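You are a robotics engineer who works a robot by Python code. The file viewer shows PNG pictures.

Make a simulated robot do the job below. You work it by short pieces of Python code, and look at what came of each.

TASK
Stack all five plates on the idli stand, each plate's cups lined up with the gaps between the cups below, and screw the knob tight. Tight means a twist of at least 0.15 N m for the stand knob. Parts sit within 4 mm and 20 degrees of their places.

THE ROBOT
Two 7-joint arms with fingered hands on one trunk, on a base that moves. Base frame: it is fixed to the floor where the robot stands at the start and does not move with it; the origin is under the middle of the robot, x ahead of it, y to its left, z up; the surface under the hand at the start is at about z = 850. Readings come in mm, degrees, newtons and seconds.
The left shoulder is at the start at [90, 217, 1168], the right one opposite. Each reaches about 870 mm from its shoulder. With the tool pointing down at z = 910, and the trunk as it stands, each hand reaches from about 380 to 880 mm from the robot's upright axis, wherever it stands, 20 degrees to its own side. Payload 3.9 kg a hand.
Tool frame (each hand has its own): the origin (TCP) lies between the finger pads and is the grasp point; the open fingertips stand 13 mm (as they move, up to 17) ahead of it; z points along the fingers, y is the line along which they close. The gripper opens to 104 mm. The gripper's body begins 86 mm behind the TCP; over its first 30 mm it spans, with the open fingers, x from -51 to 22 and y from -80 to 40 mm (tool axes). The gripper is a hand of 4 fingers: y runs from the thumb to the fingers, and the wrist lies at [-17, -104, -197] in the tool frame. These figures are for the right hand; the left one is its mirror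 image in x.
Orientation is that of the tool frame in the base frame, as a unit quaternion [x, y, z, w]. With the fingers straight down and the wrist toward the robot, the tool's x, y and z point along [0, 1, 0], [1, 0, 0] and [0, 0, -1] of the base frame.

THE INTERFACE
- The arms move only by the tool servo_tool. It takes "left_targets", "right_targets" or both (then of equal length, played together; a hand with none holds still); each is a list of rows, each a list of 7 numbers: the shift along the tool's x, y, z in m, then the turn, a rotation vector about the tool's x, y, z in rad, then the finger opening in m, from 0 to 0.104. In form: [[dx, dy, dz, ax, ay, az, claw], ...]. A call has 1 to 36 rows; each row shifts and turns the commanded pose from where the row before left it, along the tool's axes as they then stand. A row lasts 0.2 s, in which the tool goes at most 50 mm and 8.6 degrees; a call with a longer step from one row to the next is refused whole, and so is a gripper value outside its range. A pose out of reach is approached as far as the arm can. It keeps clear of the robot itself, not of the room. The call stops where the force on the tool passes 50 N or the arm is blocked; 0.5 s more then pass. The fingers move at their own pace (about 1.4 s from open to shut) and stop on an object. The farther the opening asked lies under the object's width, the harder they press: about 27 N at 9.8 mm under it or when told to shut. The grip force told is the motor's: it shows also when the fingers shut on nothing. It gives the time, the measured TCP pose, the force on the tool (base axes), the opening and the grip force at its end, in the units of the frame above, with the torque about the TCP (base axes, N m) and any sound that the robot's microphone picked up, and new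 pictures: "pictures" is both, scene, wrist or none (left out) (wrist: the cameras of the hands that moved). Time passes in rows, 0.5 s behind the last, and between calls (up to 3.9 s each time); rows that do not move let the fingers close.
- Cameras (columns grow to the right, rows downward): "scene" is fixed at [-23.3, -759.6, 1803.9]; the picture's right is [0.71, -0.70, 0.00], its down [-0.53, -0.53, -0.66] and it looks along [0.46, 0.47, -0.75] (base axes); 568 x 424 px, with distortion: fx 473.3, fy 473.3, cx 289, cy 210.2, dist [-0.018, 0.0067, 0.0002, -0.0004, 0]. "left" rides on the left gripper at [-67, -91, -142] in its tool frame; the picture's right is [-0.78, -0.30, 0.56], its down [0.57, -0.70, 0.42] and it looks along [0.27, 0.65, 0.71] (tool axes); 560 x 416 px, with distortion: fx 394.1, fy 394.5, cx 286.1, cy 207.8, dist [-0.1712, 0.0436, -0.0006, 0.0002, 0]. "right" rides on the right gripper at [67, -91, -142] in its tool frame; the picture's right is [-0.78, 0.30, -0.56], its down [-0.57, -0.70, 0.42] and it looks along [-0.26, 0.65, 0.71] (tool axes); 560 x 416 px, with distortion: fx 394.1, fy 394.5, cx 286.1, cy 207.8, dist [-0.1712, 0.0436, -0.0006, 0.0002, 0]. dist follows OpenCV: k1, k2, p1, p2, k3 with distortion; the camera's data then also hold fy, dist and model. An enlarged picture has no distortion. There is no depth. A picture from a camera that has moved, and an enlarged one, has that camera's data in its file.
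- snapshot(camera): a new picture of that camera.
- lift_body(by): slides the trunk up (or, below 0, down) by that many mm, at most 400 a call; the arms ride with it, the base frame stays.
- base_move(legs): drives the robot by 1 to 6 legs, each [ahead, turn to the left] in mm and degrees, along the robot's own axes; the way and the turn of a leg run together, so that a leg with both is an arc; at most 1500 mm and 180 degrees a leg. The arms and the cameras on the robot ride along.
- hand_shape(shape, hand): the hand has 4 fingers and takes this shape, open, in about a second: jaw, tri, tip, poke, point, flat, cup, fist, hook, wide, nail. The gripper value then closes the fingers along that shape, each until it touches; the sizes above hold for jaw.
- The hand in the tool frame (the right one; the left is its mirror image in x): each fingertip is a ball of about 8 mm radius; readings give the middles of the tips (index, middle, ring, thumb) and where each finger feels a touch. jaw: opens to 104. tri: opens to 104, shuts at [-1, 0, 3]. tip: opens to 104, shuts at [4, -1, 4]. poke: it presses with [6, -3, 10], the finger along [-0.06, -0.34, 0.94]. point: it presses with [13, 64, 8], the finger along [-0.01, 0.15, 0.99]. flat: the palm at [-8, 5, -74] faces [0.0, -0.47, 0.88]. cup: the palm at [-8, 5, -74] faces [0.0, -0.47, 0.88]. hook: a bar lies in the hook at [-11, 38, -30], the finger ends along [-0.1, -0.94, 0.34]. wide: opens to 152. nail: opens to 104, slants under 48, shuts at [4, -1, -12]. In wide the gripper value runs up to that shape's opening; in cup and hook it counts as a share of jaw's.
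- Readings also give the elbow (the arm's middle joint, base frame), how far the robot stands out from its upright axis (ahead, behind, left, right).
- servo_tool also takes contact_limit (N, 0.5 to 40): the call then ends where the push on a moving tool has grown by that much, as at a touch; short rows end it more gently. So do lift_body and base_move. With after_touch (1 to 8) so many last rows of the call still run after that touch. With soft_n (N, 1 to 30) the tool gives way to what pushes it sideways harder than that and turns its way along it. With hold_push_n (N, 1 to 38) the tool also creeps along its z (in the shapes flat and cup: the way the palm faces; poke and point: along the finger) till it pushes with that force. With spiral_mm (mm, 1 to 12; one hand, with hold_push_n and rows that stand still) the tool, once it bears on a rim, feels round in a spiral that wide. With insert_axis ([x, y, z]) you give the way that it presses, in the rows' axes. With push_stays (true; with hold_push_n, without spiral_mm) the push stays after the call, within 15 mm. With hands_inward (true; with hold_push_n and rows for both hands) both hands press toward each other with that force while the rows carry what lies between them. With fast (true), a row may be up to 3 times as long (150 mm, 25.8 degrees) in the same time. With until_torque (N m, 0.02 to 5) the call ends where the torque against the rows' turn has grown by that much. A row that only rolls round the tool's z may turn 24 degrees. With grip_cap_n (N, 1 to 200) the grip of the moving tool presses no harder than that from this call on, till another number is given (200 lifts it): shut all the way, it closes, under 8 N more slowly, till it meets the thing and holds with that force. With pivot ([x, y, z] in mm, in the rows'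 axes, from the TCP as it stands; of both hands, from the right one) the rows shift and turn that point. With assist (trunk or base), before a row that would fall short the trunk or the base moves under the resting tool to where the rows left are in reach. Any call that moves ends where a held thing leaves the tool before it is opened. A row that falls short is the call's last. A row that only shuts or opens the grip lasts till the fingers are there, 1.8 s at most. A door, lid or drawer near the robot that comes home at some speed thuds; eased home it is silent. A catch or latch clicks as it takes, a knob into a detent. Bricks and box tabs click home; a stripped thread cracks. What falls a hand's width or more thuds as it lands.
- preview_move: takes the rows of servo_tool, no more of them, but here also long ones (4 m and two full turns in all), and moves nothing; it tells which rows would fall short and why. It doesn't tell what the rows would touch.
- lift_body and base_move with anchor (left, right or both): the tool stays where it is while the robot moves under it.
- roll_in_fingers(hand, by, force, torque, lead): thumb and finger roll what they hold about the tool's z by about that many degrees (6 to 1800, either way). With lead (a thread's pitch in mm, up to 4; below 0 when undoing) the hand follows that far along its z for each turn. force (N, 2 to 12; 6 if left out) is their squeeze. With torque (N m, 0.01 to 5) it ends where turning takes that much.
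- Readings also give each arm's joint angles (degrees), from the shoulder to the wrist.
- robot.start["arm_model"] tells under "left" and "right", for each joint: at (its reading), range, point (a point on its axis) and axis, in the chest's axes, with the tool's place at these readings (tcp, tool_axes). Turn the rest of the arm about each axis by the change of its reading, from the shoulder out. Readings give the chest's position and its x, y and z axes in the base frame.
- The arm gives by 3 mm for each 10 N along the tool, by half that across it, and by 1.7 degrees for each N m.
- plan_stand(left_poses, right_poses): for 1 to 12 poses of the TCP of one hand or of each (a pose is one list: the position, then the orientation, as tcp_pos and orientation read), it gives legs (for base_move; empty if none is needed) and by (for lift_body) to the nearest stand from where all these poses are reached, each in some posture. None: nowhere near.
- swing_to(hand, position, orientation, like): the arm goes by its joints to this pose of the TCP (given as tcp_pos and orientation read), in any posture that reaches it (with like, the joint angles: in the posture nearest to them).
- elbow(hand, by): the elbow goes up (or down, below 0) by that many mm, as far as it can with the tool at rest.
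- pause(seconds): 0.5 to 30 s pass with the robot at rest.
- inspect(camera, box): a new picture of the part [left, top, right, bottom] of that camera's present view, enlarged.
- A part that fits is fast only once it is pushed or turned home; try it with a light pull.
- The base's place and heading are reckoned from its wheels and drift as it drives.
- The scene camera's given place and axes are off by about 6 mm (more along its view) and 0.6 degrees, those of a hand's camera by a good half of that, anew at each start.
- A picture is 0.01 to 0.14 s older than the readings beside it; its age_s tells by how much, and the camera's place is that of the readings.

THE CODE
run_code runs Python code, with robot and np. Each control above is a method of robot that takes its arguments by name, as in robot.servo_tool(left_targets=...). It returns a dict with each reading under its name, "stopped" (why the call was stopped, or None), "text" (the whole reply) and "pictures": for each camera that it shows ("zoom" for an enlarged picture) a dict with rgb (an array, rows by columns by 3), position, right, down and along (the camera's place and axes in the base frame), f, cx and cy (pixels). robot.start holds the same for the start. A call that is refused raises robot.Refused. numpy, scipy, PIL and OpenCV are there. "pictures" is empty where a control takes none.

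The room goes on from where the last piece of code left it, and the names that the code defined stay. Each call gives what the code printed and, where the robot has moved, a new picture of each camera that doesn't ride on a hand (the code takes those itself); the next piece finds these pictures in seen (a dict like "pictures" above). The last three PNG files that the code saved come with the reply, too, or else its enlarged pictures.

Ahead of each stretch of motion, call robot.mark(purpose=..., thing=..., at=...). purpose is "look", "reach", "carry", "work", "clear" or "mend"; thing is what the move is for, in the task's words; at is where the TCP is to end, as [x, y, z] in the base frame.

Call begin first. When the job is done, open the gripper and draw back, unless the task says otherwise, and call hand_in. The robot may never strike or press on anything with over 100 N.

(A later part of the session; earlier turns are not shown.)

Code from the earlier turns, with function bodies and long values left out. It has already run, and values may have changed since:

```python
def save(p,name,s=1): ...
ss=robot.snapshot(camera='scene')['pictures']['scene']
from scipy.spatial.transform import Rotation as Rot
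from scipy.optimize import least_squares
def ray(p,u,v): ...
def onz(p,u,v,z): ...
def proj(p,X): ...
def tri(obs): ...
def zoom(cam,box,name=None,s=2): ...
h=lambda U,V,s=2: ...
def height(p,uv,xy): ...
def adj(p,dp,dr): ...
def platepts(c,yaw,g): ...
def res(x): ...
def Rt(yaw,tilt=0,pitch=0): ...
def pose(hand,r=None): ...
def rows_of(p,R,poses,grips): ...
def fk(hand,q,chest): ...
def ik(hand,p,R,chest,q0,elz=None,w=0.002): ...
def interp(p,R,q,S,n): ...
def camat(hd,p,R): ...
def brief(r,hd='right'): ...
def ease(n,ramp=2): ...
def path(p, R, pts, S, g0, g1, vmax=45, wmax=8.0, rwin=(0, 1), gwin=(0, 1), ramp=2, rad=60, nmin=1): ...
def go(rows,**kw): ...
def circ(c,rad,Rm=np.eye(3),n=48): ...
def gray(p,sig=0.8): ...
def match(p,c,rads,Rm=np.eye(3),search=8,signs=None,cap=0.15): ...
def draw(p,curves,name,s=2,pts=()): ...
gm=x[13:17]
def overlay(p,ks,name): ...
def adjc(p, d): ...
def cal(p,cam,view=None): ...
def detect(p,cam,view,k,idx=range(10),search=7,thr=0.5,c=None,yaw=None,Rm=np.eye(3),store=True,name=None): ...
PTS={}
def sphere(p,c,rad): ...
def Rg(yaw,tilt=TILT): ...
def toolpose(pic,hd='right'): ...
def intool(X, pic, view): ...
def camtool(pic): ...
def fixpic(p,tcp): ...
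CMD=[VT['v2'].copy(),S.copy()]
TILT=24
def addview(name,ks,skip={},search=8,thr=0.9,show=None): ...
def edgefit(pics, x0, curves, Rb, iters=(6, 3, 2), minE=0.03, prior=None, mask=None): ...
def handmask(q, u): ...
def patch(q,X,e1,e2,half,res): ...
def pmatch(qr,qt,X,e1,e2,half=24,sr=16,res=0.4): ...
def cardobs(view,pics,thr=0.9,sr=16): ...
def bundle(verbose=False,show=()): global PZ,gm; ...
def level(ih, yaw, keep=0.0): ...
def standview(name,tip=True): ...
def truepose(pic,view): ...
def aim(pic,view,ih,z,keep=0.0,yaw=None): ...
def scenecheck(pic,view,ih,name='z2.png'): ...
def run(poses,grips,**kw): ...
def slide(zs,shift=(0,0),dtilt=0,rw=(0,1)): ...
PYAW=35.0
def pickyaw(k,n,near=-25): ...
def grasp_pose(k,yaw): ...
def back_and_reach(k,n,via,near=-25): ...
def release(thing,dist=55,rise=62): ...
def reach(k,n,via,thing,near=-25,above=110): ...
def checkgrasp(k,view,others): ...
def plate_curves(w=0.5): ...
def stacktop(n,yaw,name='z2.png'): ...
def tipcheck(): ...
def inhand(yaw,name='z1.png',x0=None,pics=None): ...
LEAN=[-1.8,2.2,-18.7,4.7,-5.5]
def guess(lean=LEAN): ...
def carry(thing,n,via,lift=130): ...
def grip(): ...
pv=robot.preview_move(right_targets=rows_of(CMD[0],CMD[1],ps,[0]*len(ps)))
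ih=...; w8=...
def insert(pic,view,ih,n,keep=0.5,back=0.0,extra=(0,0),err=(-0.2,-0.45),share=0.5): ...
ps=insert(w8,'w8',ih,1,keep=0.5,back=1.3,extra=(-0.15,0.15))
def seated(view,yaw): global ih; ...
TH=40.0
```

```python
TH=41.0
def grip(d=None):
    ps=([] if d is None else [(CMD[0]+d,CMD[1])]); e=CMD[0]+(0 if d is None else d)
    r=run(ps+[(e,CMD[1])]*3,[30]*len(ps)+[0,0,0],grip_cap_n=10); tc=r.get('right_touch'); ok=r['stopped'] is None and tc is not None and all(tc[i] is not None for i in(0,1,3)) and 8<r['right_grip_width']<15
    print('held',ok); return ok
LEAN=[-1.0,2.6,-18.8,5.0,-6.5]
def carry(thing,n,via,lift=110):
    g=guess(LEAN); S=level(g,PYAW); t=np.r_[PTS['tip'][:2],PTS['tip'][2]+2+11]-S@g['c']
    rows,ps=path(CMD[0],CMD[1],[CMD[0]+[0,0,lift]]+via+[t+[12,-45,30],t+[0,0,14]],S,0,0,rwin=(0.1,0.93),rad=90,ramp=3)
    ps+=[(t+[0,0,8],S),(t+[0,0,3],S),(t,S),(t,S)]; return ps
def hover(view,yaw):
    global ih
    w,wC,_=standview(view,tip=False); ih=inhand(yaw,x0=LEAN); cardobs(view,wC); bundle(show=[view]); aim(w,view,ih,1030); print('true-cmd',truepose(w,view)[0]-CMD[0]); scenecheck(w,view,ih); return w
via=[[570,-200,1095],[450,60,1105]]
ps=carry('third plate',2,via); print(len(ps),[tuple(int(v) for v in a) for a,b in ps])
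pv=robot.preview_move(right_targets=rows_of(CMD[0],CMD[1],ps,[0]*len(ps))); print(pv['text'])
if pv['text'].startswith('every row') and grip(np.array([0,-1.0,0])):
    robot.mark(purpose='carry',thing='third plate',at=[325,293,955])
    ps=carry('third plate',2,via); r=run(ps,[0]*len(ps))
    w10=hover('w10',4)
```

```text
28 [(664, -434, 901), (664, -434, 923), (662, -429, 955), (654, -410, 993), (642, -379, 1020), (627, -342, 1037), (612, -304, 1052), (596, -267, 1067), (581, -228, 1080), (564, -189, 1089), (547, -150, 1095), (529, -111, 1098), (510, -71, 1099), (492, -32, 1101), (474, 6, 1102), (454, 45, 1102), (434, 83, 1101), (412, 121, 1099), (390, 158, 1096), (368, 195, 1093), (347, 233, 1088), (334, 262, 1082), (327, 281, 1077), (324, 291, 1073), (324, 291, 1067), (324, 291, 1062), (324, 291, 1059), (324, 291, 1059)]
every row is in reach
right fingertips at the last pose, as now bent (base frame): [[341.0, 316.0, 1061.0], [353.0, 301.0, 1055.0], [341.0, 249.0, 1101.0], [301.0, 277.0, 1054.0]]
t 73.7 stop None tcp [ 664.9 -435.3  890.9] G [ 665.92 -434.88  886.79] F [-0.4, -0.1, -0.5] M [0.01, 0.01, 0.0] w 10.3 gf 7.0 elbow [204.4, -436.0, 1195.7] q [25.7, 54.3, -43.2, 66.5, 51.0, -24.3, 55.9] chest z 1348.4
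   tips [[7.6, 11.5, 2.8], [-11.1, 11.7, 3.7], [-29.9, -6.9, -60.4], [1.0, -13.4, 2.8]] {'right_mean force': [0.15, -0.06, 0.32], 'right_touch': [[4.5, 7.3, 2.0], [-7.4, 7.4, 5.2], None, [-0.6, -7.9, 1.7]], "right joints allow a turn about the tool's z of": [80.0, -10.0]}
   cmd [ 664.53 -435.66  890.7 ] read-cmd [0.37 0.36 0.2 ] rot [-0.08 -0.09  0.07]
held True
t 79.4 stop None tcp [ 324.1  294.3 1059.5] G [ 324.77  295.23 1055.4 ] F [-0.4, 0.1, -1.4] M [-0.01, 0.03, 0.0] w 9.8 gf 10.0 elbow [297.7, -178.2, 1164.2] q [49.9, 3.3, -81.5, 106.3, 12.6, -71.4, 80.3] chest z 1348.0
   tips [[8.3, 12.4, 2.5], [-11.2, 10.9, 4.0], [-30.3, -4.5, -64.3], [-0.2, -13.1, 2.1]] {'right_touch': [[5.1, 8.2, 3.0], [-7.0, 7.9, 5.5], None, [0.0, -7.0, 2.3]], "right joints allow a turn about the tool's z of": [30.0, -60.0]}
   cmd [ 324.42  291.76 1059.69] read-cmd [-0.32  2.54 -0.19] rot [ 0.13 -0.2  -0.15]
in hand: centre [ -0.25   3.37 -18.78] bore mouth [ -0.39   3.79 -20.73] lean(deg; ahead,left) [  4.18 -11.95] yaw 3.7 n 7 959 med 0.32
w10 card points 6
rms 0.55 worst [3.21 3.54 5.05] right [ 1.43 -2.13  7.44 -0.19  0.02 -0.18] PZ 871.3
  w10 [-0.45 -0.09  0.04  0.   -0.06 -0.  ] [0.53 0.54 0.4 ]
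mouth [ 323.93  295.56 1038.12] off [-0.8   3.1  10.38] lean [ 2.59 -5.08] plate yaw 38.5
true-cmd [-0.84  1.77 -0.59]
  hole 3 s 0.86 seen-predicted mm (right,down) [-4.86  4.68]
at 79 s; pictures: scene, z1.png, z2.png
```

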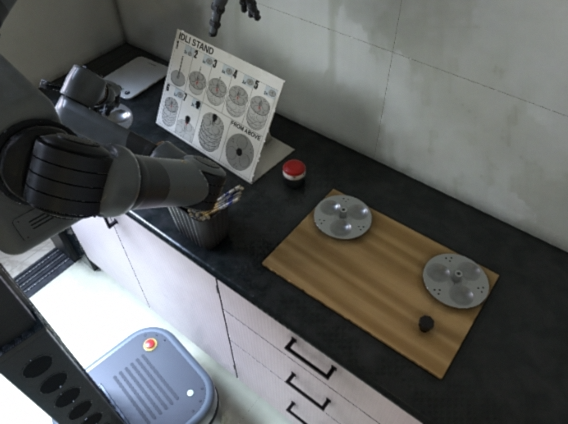

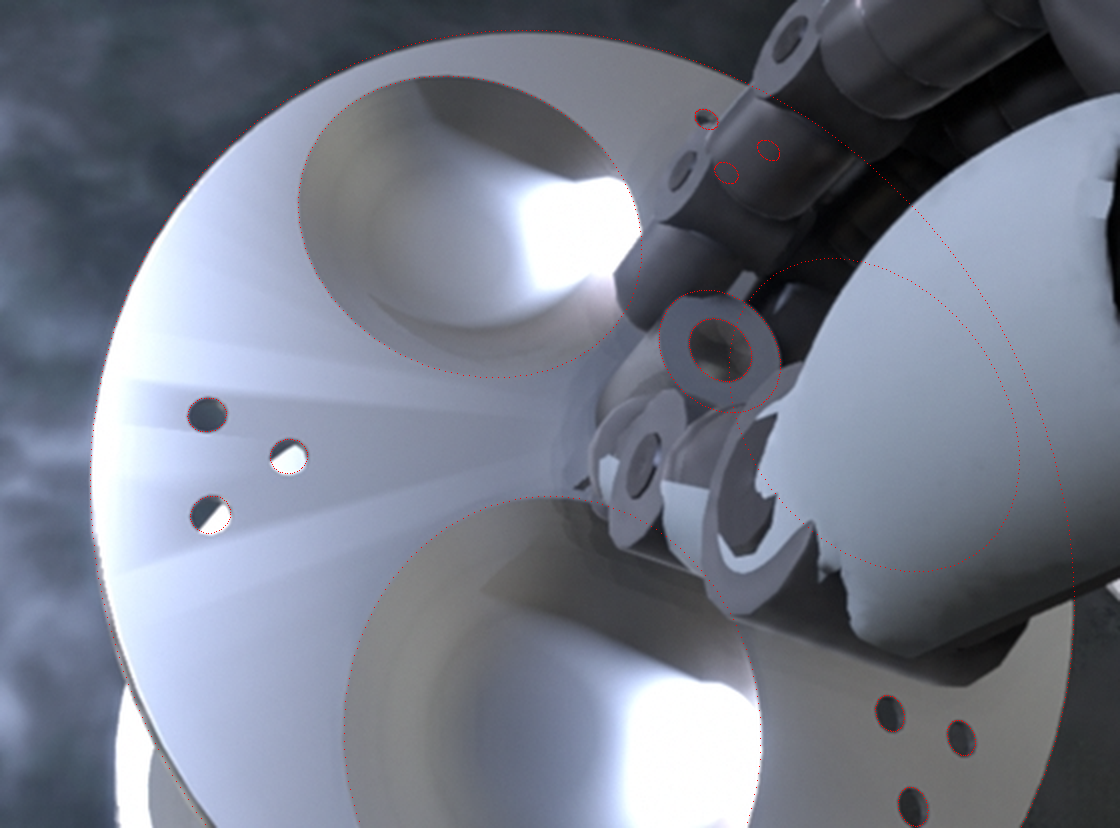

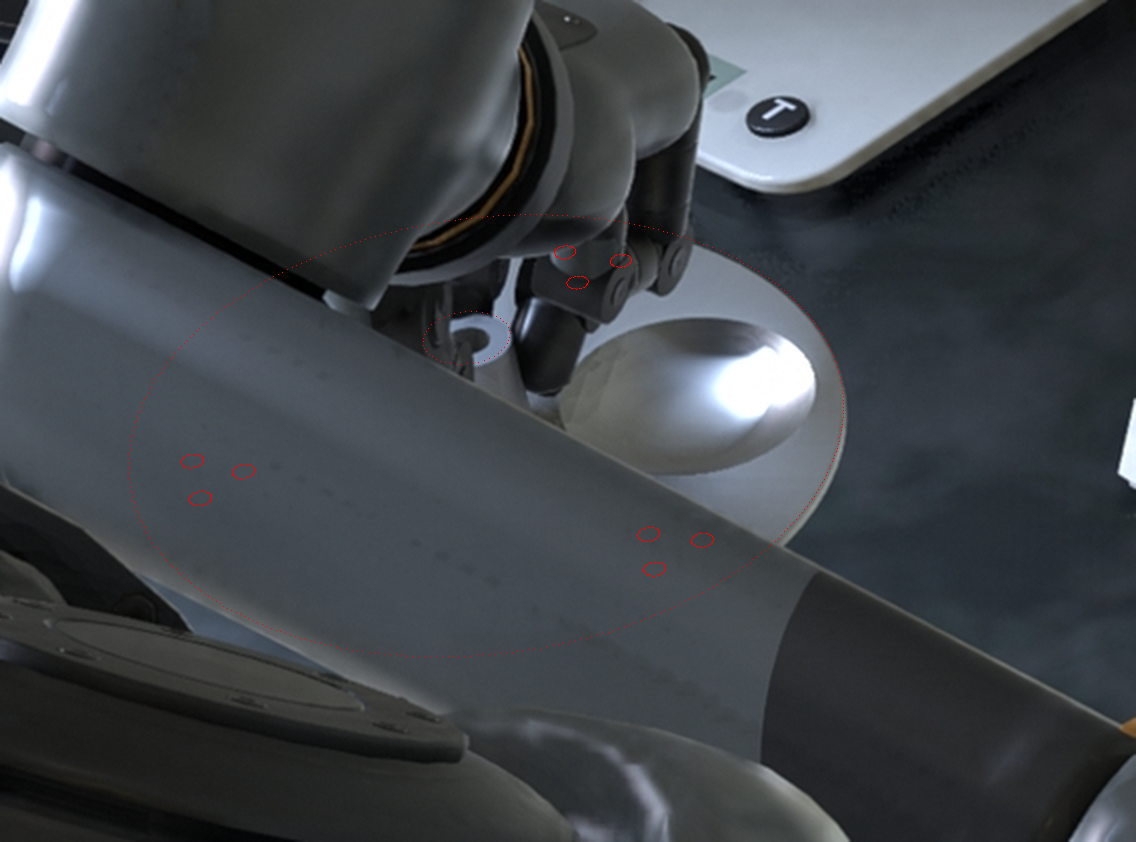

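```python
def approach(pic,view,ih,n,keep,hz=3.5,err=(-0.2,-0.2),share=0.7):
    p,R=truepose(pic,view); t,S=aim(pic,view,ih,PTS['tip'][2]+hz,keep=keep,yaw=TH+60*(n%2)); t[:2]+=share*((p-CMD[0])[:2]-err)
    a=interp(CMD[0],CMD[1],t,S,10); return [a[3],a[7],a[9],a[9]]
def remeasure(view):
    global ih
    w,wC,_=standview(view,tip=False); ih=inhand(0,x0=ih['x'],name='z1.png'); cardobs(view,wC); bundle(show=[view]); aim(w,view,ih,1030); print('true-cmd',truepose(w,view)[0]-CMD[0]); return w
r=run(approach(w10,'w10',ih,2,0.3),[0]*4); w11=remeasure('w11')
```

```text
mouth [ 323.93  295.56 1038.12] off [-0.8   3.1  10.38] lean [ 2.59 -5.08] plate yaw 38.5
t 80.4 stop None tcp [ 324.3  292.6 1051.7] G [ 325.06  293.3  1047.57] F [0.7, 0.2, -0.6] M [-0.02, 0.01, 0.0] w 9.8 gf 10.4 elbow [300.8, -175.2, 1166.1] q [52.0, 2.5, -82.2, 104.9, 14.7, -72.4, 77.1] chest z 1348.0
   tips [[8.3, 12.4, 2.5], [-11.2, 10.9, 4.0], [-30.3, -4.5, -64.3], [-0.2, -13.1, 2.1]] {'right_touch': [[5.0, 8.0, 3.2], [-7.0, 7.5, 6.3], None, [0.6, -7.6, 3.5]], "right joints allow a turn about the tool's z of": [30.0, -60.0]}
   cmd [ 324.14  291.31 1052.87] read-cmd [ 0.16  1.29 -1.17] rot [ 0.12 -0.07 -0.01]
in hand: centre [ -0.28   3.43 -18.71] bore mouth [ -0.42   3.85 -20.66] lean(deg; ahead,left) [  4.17 -12.1 ] yaw 3.7 n 6 962 med 0.31
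w11 card points 5
rms 0.55 worst [3.22 3.7  5.18] right [ 1.45 -2.16  7.35 -0.19  0.02 -0.18] PZ 871.4
  w11 [-0.55 -0.17 -0.03 -0.01 -0.08 -0.07] [0.54 0.55 0.39]
mouth [ 324.78  293.52 1031.  ] off [0.04 1.12 3.15] lean [ 0.94 -1.62] plate yaw 41.2
true-cmd [-0.26  1.41 -0.89]
at 80 s; pictures: scene, z1.png
```

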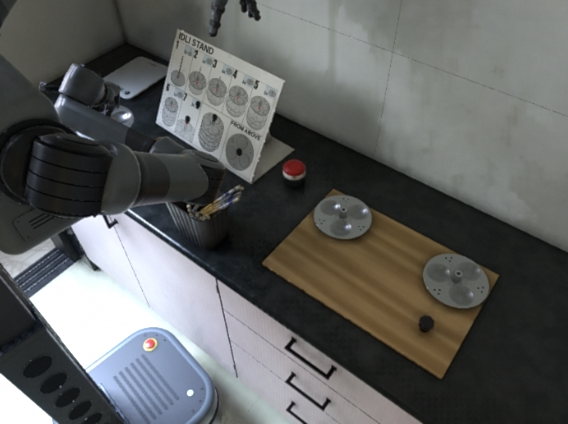

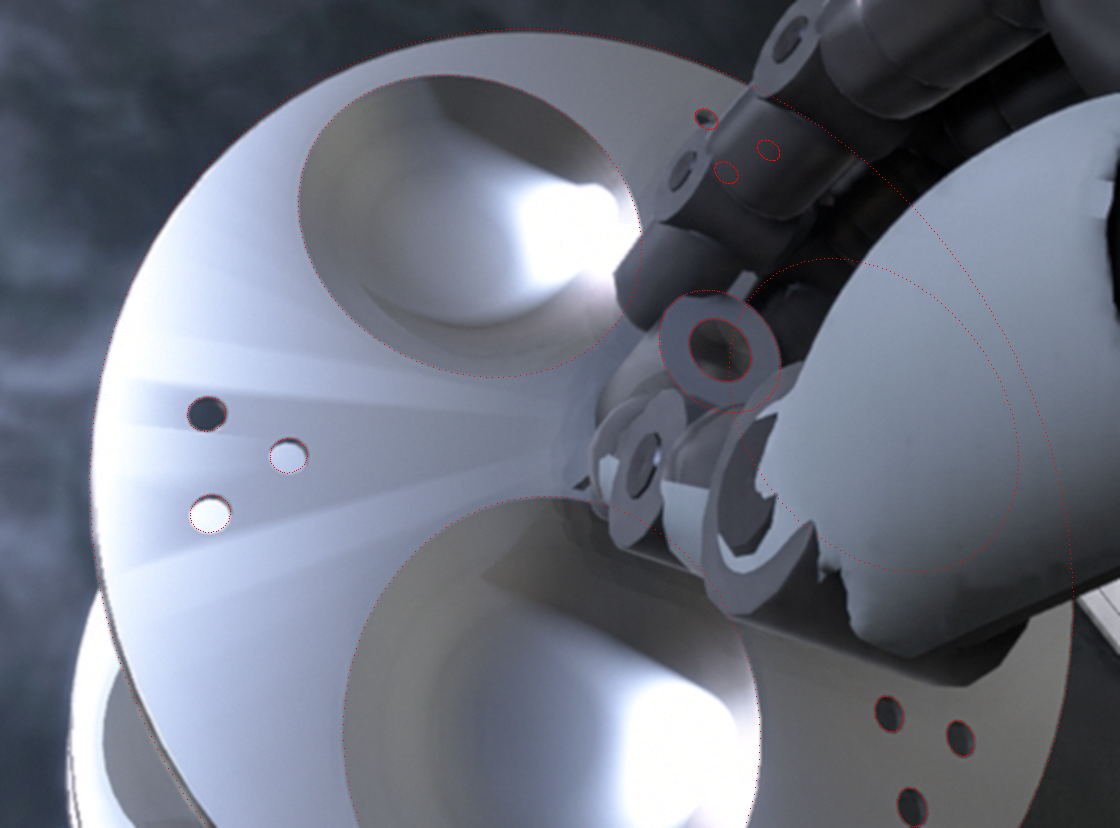

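```python
def insert2(pic,view,ih,n,back=0.0,keep=1.0):
    p,R=truepose(pic,view); tz=PTS['tip'][2]; seat=PTS['collar'][2]+27*n+0.5; mt=ih['c']-2*ih['R'][:,2]; z0=(p+R@mt)[2]
    t,S=aim(pic,view,ih,tz,keep=keep); nrm=S@ih['R'][:,2]; mouth=t+S@mt; ax=S[:,1].copy(); ax[2]=0; ax/=np.linalg.norm(ax)
    hs=[z0-tz-0.7,0.7,-1,-3,-6,-10]; end=seat-tz
    m=int(np.ceil((hs[-1]-(end+7))/4.9)); hs+=list(np.linspace(hs[-1],end+7,m+1)[1:])+[end+4,end+1.5,end-0.5,end-2.5,end-4]
    out=[]
    for hh in hs:
        b=np.clip(-hh/22,0,1); f=np.clip((-hh-22)/30,0,1); Q=Rot.from_rotvec(ax*np.radians(back*f)).as_matrix(); mid=mt+13.5*ih['R'][:,2]
        M=mouth+13.5*nrm+[0,0,hh]-np.r_[b*13.5*nrm[:2],0]; out.append((M-Q@S@mid,Q@S))
    return out
ps=insert2(w11,'w11',ih,2,back=3.0); r=run(ps,[0]*len(ps),contact_limit=4)
w12=seated('w12',4)
```

```text
mouth [ 324.78  293.52 1031.  ] off [0.04 1.12 3.15] lean [ 0.94 -1.62] plate yaw 41.2
t 86.5 stop stopped in row 27 (right hand): the force on the tool changed by as much as was asked; the commanded pose now lies on the row's line, as far along as the tool got tcp [323.9 291.  955.7] G [324.52 291.87 951.58] F [0.5, -0.4, 2.5] M [-0.01, -0.05, 0.01] w 9.4 gf 9.9 elbow [279.4, -187.3, 1141.0] q [45.0, 3.7, -89.6, 94.4, 6.7, -57.3, 81.3] chest z 1348.3
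   tips [[8.3, 12.4, 2.5], [-11.1, 12.2, 3.8], [-30.3, -4.5, -64.3], [0.8, -12.6, 3.3]] {'right_touch': [[5.0, 6.8, 2.1], [-7.4, 8.0, 7.3], None, [0.1, -7.8, 3.1]], "right joints allow a turn about the tool's z of": [30.0, -100.0], 'stopped in row 27 (right hand)': "the force on the tool changed by as much as was asked; the commanded pose now lies on the row's line, as far along as the tool got"}
   cmd [324.13 290.24 955.7 ] read-cmd [-0.23  0.76  0.  ] rot [0.11 0.02 0.06]
in hand: centre [ -0.41   2.37 -18.62] bore mouth [ -0.55   2.68 -20.59] lean(deg; ahead,left) [ 4.1  -8.91] yaw 3.5 n 7 948 med 0.31
w12 card points 1
rms 0.55 worst [3.22 3.68 5.2 ] right [ 1.44 -2.18  7.31 -0.19  0.02 -0.17] PZ 871.4
  w12 [-0.55  0.12  0.31 -0.02 -0.09 -0.01] [0.63 0.53 0.69]
mouth [324.19 291.86 934.75] off [ -0.58  -0.49 -93.2 ] lean [ 0.74 -1.46] plate yaw 41.1
true-cmd [-0.75  0.96 -0.2 ]
at 86 s; pictures: scene, r.png
```

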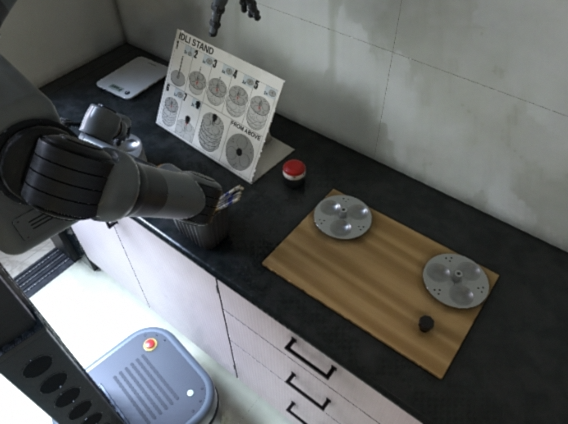

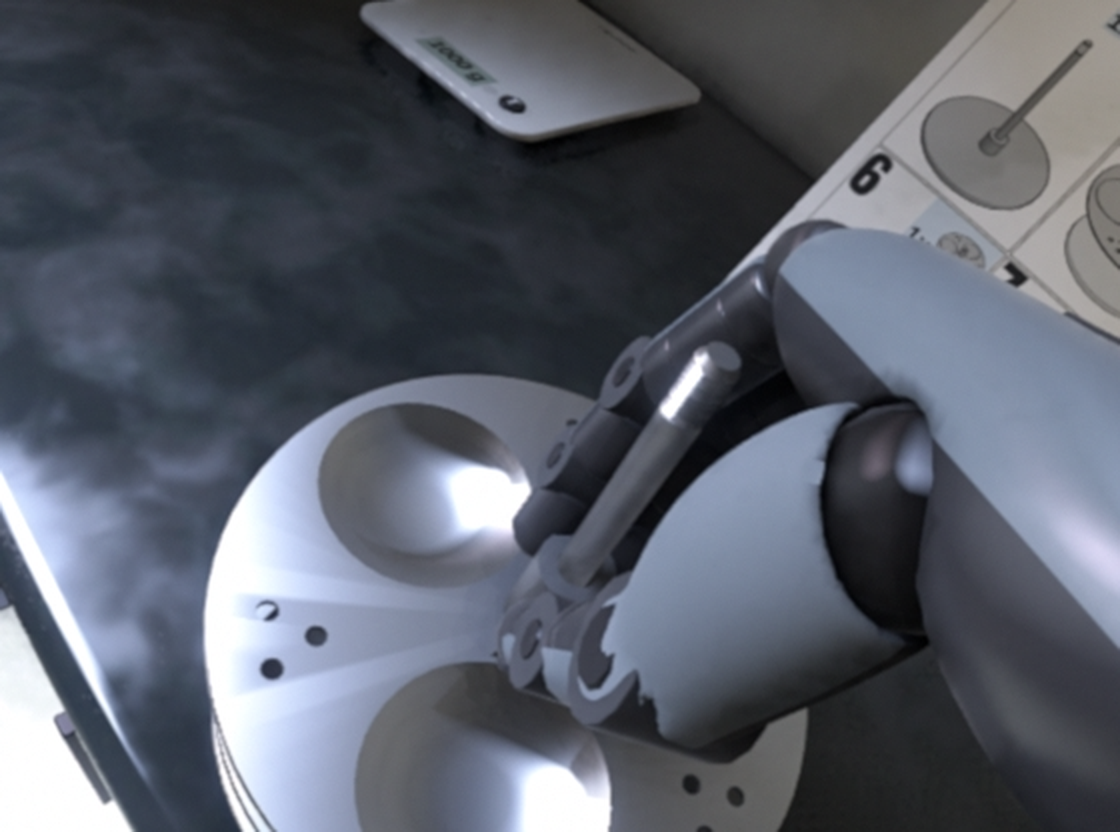

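```python
CMD[0]=CMD[0]+[-0.4,1.0,0]; SLIP=3.0; print('jar',onz(cal(ss,'scene'),294,167,905))
r=release('third plate',dist=50,rise=55)
r=reach('E',3,[[450,120,1085],[560,-100,1080]],'fourth plate',near=-25)
d=checkgrasp('E','v9',[])
x3=stacktop(2,41); tipcheck()
```

```text
jar [652.85 -83.42 905.  ]
t 89.2 stop None tcp [ 351.7  249.6 1011.8] G [ 352.31  250.48 1007.68] F [-0.2, -0.1, -0.7] M [0.01, 0.01, -0.02] w 40.1 gf 0.0 elbow [298.8, -226.9, 1158.0] q [47.8, 12.8, -83.2, 107.4, 13.7, -62.2, 76.4] chest z 1348.3
   tips [[8.8, 27.5, 4.0], [-11.0, 28.2, 3.9], [-28.8, -6.1, -54.3], [-0.5, -29.0, 3.2]] {"right joints allow a turn about the tool's z of": [50.0, -60.0]}
   cmd [ 352.41  250.28 1010.7 ] read-cmd [-0.71 -0.68  1.1 ] rot [0.16 0.12 0.07]
yaw -29.55266777388593 rows 21
t 93.6 stop None tcp [ 639.2 -280.4  891.6] G [ 640.22 -280.03  887.49] F [-0.1, -0.5, -0.7] M [-0.01, -0.01, 0.05] w 40.1 gf 0.1 elbow [188.3, -426.1, 1175.9] q [21.8, 51.2, -49.9, 85.5, 14.2, -36.7, 96.3] chest z 1348.1
   tips [[8.8, 27.5, 4.0], [-11.0, 28.2, 3.9], [-28.8, -6.1, -54.3], [-0.5, -29.0, 3.2]] {"right joints allow a turn about the tool's z of": [120.0, -100.0]}
   cmd [ 637.9  -278.59  891.02] read-cmd [ 1.3  -1.81  0.58] rot [-0.26  0.09 -0.1 ]
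E 0 s0.93 [-4.5  0.9]; E 1 s0.99 [-3.2  0.8]; E 2 s1.00 [-3.2  0.9]; E 3 s1.00 [-2.9  0.8]; E 7 s0.02 [6.9 3.4]; E 8 s0.02 [-8.2  2.2]; E 9 s0.01 [3.3 7.3]; 
rms 0.54 worst [3.22 3.69 5.19] right [ 1.42 -2.27  7.78 -0.19  0.02 -0.17] PZ 870.9
hub - grasp point (base) [-0.28  2.46 -1.6 ] [ 639.42 -278.01   33.44]
stack top: centre [324.48 292.64 936.15] off axis [-0.59  0.01] tilt [-0.05  0.04] yaw 40.9 (coarse 42.0, score 3.5)
rod tip moved (scene right, down) mm (array([-0.11,  0.18]), np.float32(0.98037046))
at 94 s; pictures: scene, z1.png, z2.png
```

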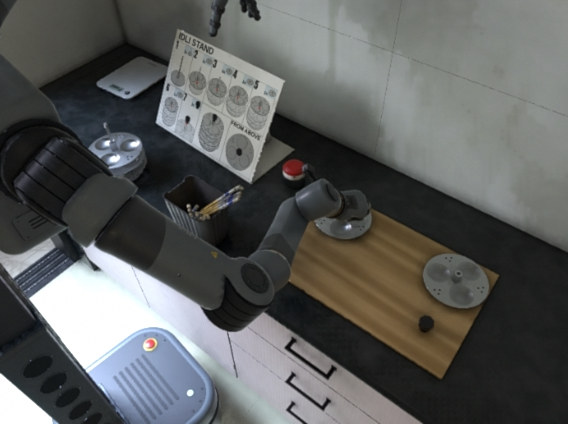

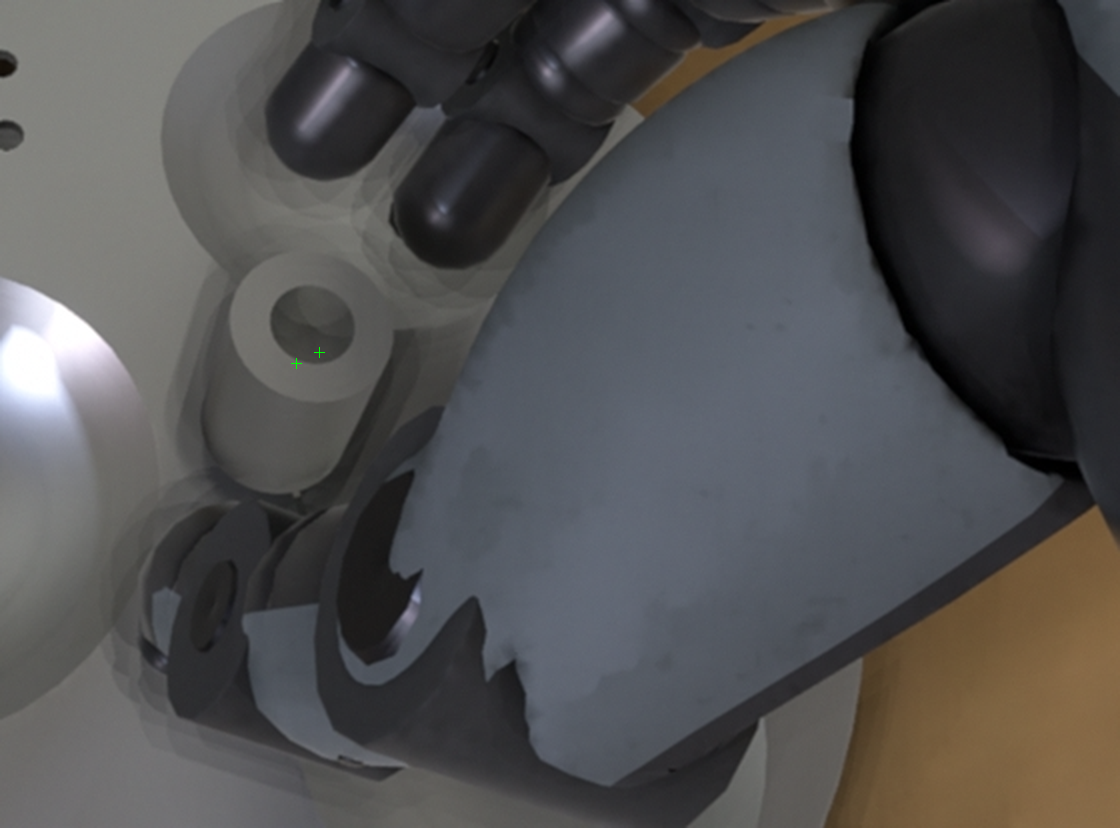

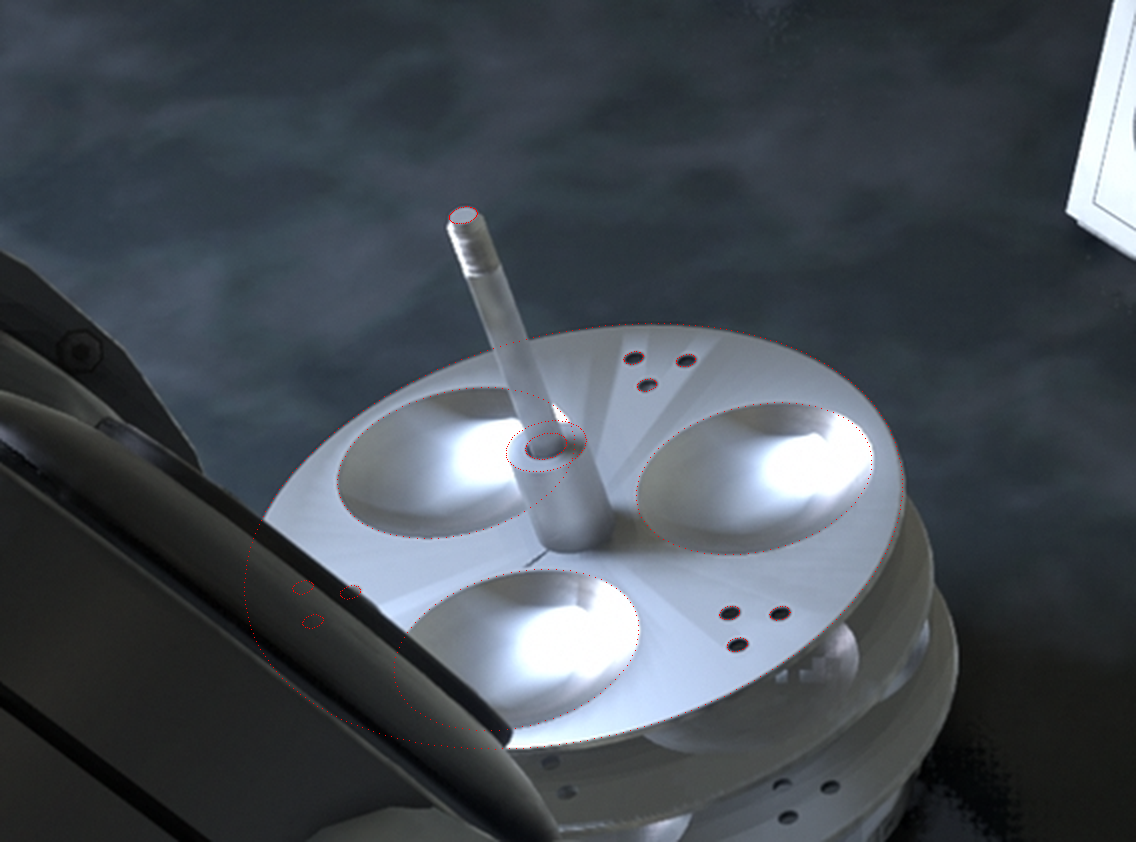

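```python
LEAN=[-0.4,3.2,-18.8,4.7,-9.0]; via=[[560,-90,1085],[450,80,1100]]
ps=carry('fourth plate',3,via,lift=120); print(len(ps),[tuple(int(v) for v in a) for a,b in ps])
pv=robot.preview_move(right_targets=rows_of(CMD[0],CMD[1],ps,[0]*len(ps))); print(pv['text'])
if pv['text'].startswith('every row') and grip(np.array([-0.2,2.2,-1.0])):
    robot.mark(purpose='carry',thing='fourth plate',at=[325,293,982])
    ps=carry('fourth plate',3,via,lift=120); r=run(ps,[0]*len(ps))
    w13=hover('w13',66)
```

```text
25 [(637, -278, 901), (637, -278, 922), (636, -275, 954), (630, -260, 993), (619, -232, 1023), (604, -197, 1042), (589, -160, 1057), (572, -123, 1069), (553, -86, 1079), (533, -50, 1087), (510, -14, 1091), (487, 21, 1094), (464, 56, 1096), (441, 92, 1097), (417, 127, 1096), (393, 162, 1094), (369, 198, 1092), (347, 234, 1088), (333, 262, 1082), (326, 282, 1077), (324, 291, 1073), (324, 291, 1067), (324, 291, 1062), (324, 291, 1059), (324, 291, 1059)]
every row is in reach
right fingertips at the last pose, as now bent (base frame): [[341.0, 315.0, 1061.0], [353.0, 299.0, 1056.0], [340.0, 249.0, 1104.0], [300.0, 275.0, 1055.0]]
t 96.1 stop None tcp [ 637.8 -278.4  893.8] G [ 638.82 -278.03  889.69] F [0.1, -0.2, -0.3] M [-0.01, -0.01, 0.0] w 10.8 gf 8.9 elbow [190.2, -424.1, 1174.9] q [21.9, 50.8, -49.9, 85.5, 13.8, -36.9, 96.5] chest z 1348.1
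   tips [[7.9, 13.0, 3.5], [-10.3, 13.7, 4.1], [-30.4, -6.7, -62.2], [0.3, -13.1, 3.5]] {'right_mean force': [0.01, -0.12, -0.12], 'right_touch': [[4.4, 10.0, 1.8], [-8.3, 9.0, 8.8], None, [0.4, -6.6, 2.5]], "right joints allow a turn about the tool's z of": [120.0, -100.0]}
   cmd [ 637.7  -276.39  890.02] read-cmd [ 0.1  -2.01  3.78] rot [-0.26  0.09 -0.1 ]
held True
t 101.2 stop None tcp [ 325.8  292.2 1059.9] G [ 326.53  292.94 1055.77] F [-0.9, -0.3, -0.2] M [0.0, 0.0, 0.01] w 10.1 gf 10.3 elbow [314.7, -172.0, 1186.3] q [55.9, 3.7, -83.4, 106.2, 16.0, -72.6, 83.5] chest z 1347.9
   tips [[7.8, 12.1, 3.5], [-10.6, 12.9, 3.6], [-30.1, -4.1, -65.0], [-0.2, -11.8, 3.8]] {'right_touch': [[3.4, 8.2, 1.8], [-7.6, 8.5, 5.7], None, [0.5, -7.0, 3.0]], "right joints allow a turn about the tool's z of": [40.0, -60.0]}
   cmd [ 324.25  291.79 1059.68] read-cmd [1.55 0.41 0.22] rot [-0.19  0.07  0.02]
in hand: centre [  1.74   2.96 -20.78] bore mouth [  1.68   3.37 -22.74] lean(deg; ahead,left) [  1.67 -11.64] yaw 66.3 n 2 486 med 0.25
w13 card points 6
rms 0.54 worst [3.22 3.55 5.05] right [ 1.42 -2.27  7.78 -0.19  0.02 -0.17] PZ 870.9
  w13 [-0.1   0.11  0.16 -0.02 -0.03  0.04] [0.5  0.54 0.37]
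mouth [ 328.37  294.   1037.29] off [3.31 1.36 9.63] lean [-0.91 -3.77] plate yaw 102.3
true-cmd [1.08 0.42 0.39]
  hole 9 s 1.00 seen-predicted mm (right,down) [ 0.34 -0.55]
at 101 s; pictures: scene, z1.png, z2.png
```

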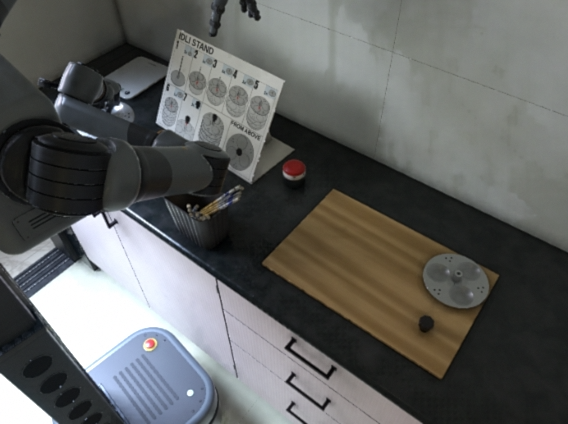

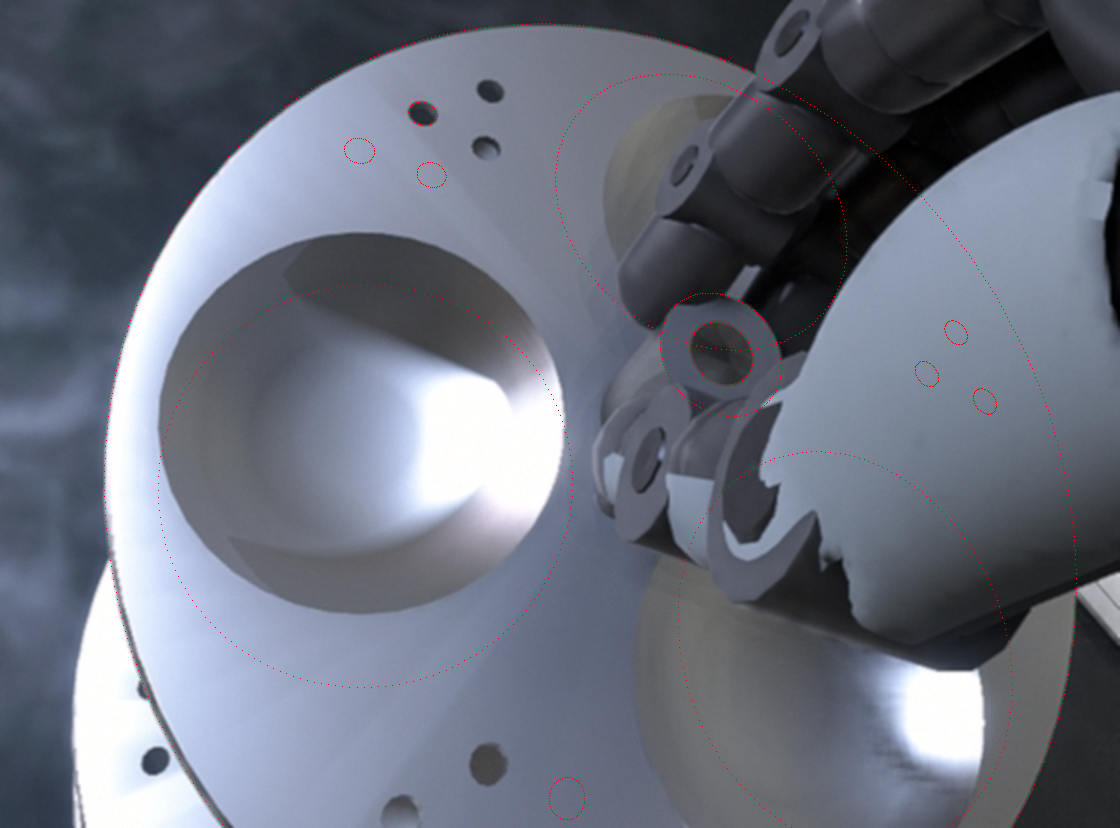

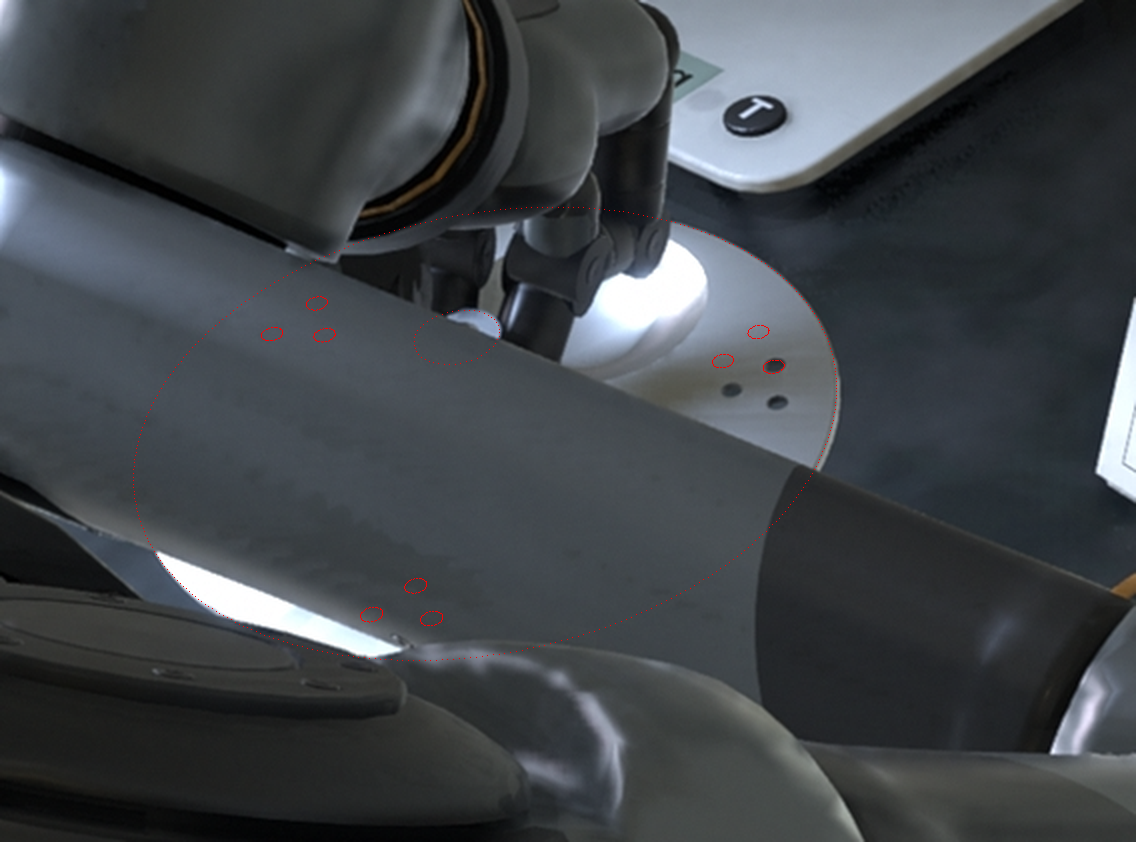

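```python
ih=inhand(54,x0=[1.7,3.0,-20.7,1.7,-11.6],pics=ih['pics']); aim(w13,'w13',ih,1030); scenecheck(w13,'w13',ih)
```

```text
in hand: centre [  1.52   2.9  -20.36] bore mouth [  1.47   3.3  -22.31] lean(deg; ahead,left) [  1.62 -11.44] yaw 54.2 n 5 899 med 0.24
mouth [ 328.17  293.86 1037.7 ] off [ 3.1   1.22 10.04] lean [-1.07 -3.63] plate yaw 90.2
  hole 7 s 1.00 seen-predicted mm (right,down) [ 0.54 -0.09]
  hole 8 s 1.00 seen-predicted mm (right,down) [ 0.63 -0.2 ]
  hole 9 s 1.00 seen-predicted mm (right,down) [ 0.34 -0.25]
at 101 s; pictures: z1.png, z2.png
```

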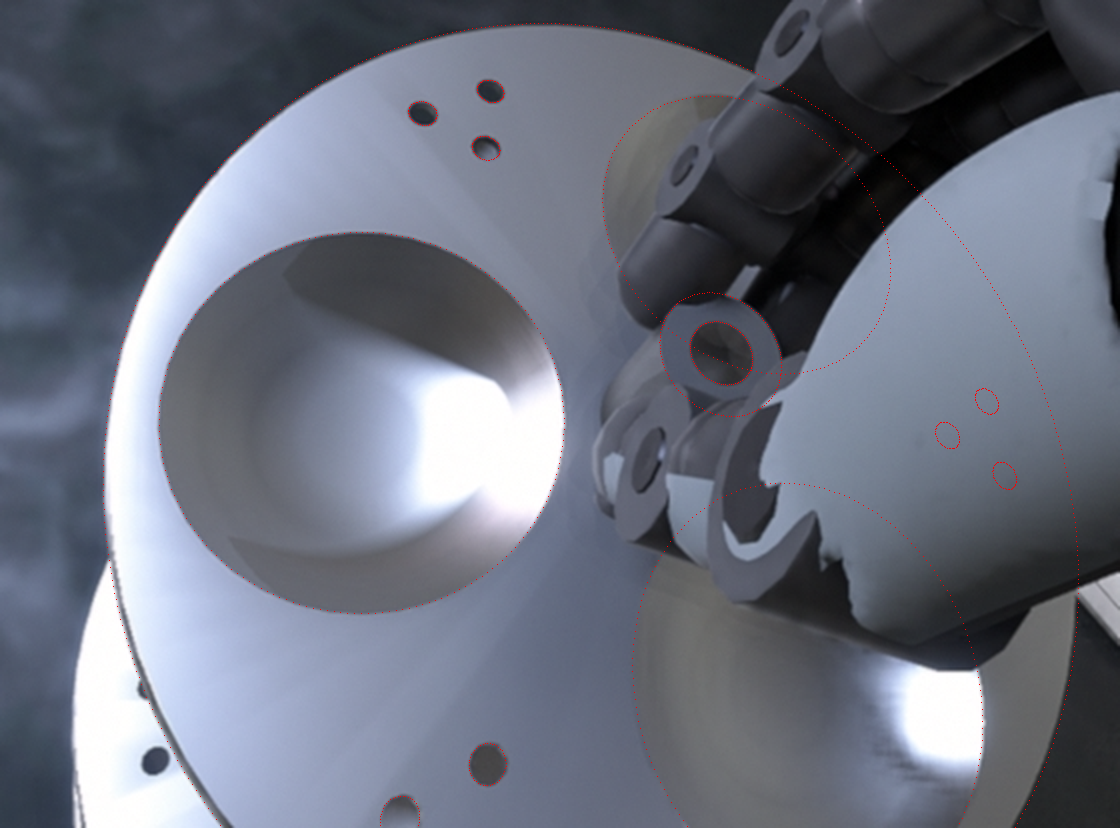

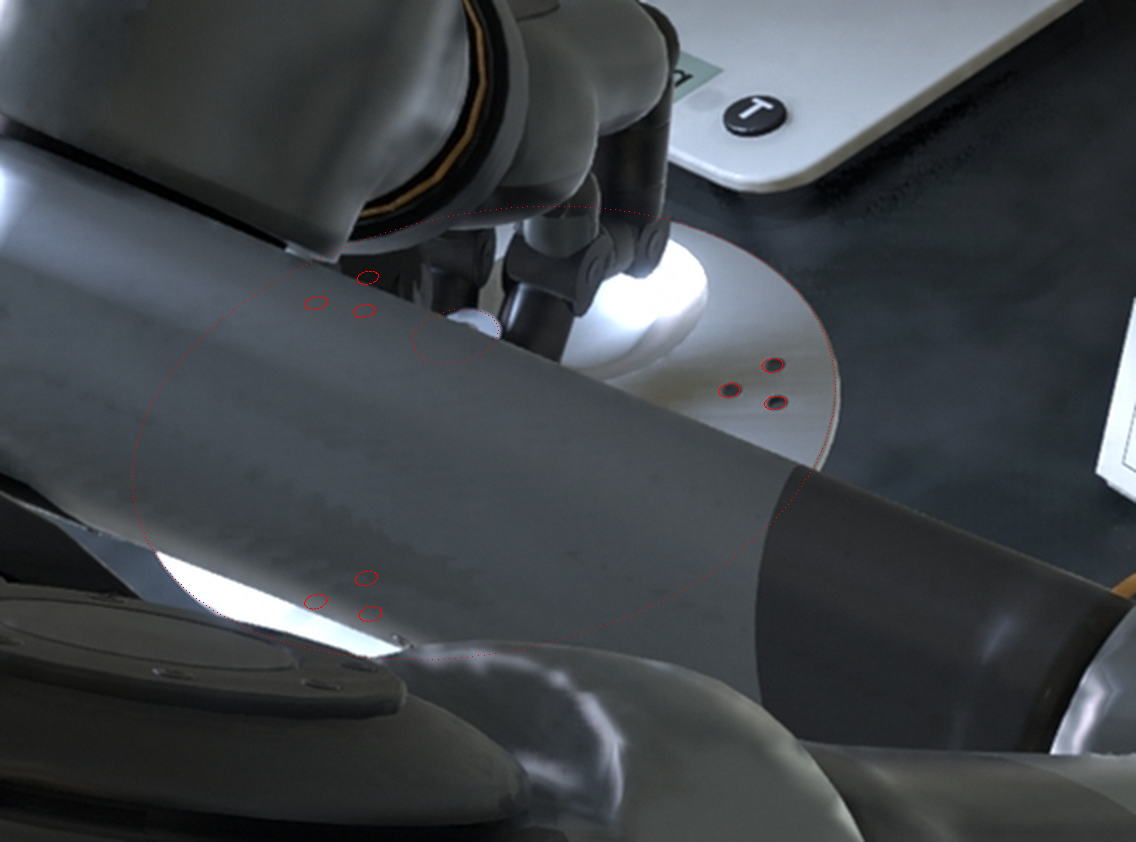

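```python
p,R=truepose(w13,'w13'); t,S=aim(w13,'w13',ih,PTS['tip'][2]+3.5,keep=0.1,yaw=101); t[:2]+=0.4*((p-CMD[0])[:2])
a=interp(CMD[0],CMD[1],t,S,20); ps=[a[3],a[10],a[16],a[19],a[19]]
r=run(ps,[0]*5); w14=remeasure('w14'); scenecheck(w14,'w14',ih)
```

```text
mouth [ 328.17  293.86 1037.7 ] off [ 3.1   1.22 10.04] lean [-1.07 -3.63] plate yaw 90.2
t 102.3 stop None tcp [ 322.6  289.1 1052.7] G [ 323.16  289.74 1048.53] F [-0.1, 0.6, -1.0] M [0.02, -0.01, -0.02] w 10.4 gf 9.9 elbow [328.1, -177.8, 1197.6] q [58.7, 5.5, -82.3, 105.8, 25.5, -67.1, 72.3] chest z 1348.0
   tips [[7.8, 12.1, 3.5], [-10.6, 12.9, 3.6], [-30.1, -4.1, -65.0], [-0.4, -13.6, 3.4]] {'right_touch': [[4.2, 7.8, 1.2], [-7.3, 8.4, 7.1], None, [0.2, -5.2, 2.3]], "right joints allow a turn about the tool's z of": [50.0, -120.0]}
   cmd [ 322.08  291.57 1053.25] read-cmd [ 0.52 -2.47 -0.55] rot [0.05 0.03 0.11]
in hand: centre [  1.37   3.05 -20.17] bore mouth [  1.33   3.44 -22.13] lean(deg; ahead,left) [  1.36 -11.21] yaw 52.1 n 5 932 med 0.25
w14 card points 2
rms 0.54 worst [3.22 3.54 5.04] right [ 1.41 -2.27  7.78 -0.19  0.02 -0.17] PZ 870.9
  w14 [ 0.01  0.03 -0.09 -0.02  0.   -0.  ] [0.57 0.57 0.65]
mouth [ 324.27  290.79 1031.3 ] off [-0.77 -1.86  3.64] lean [-0.33 -0.62] plate yaw 98.9
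true-cmd [ 0.09 -1.7   0.37]
  hole 4 s 1.00 seen-predicted mm (right,down) [-0.15  0.01]
at 102 s; pictures: scene, z1.png, z2.png
```

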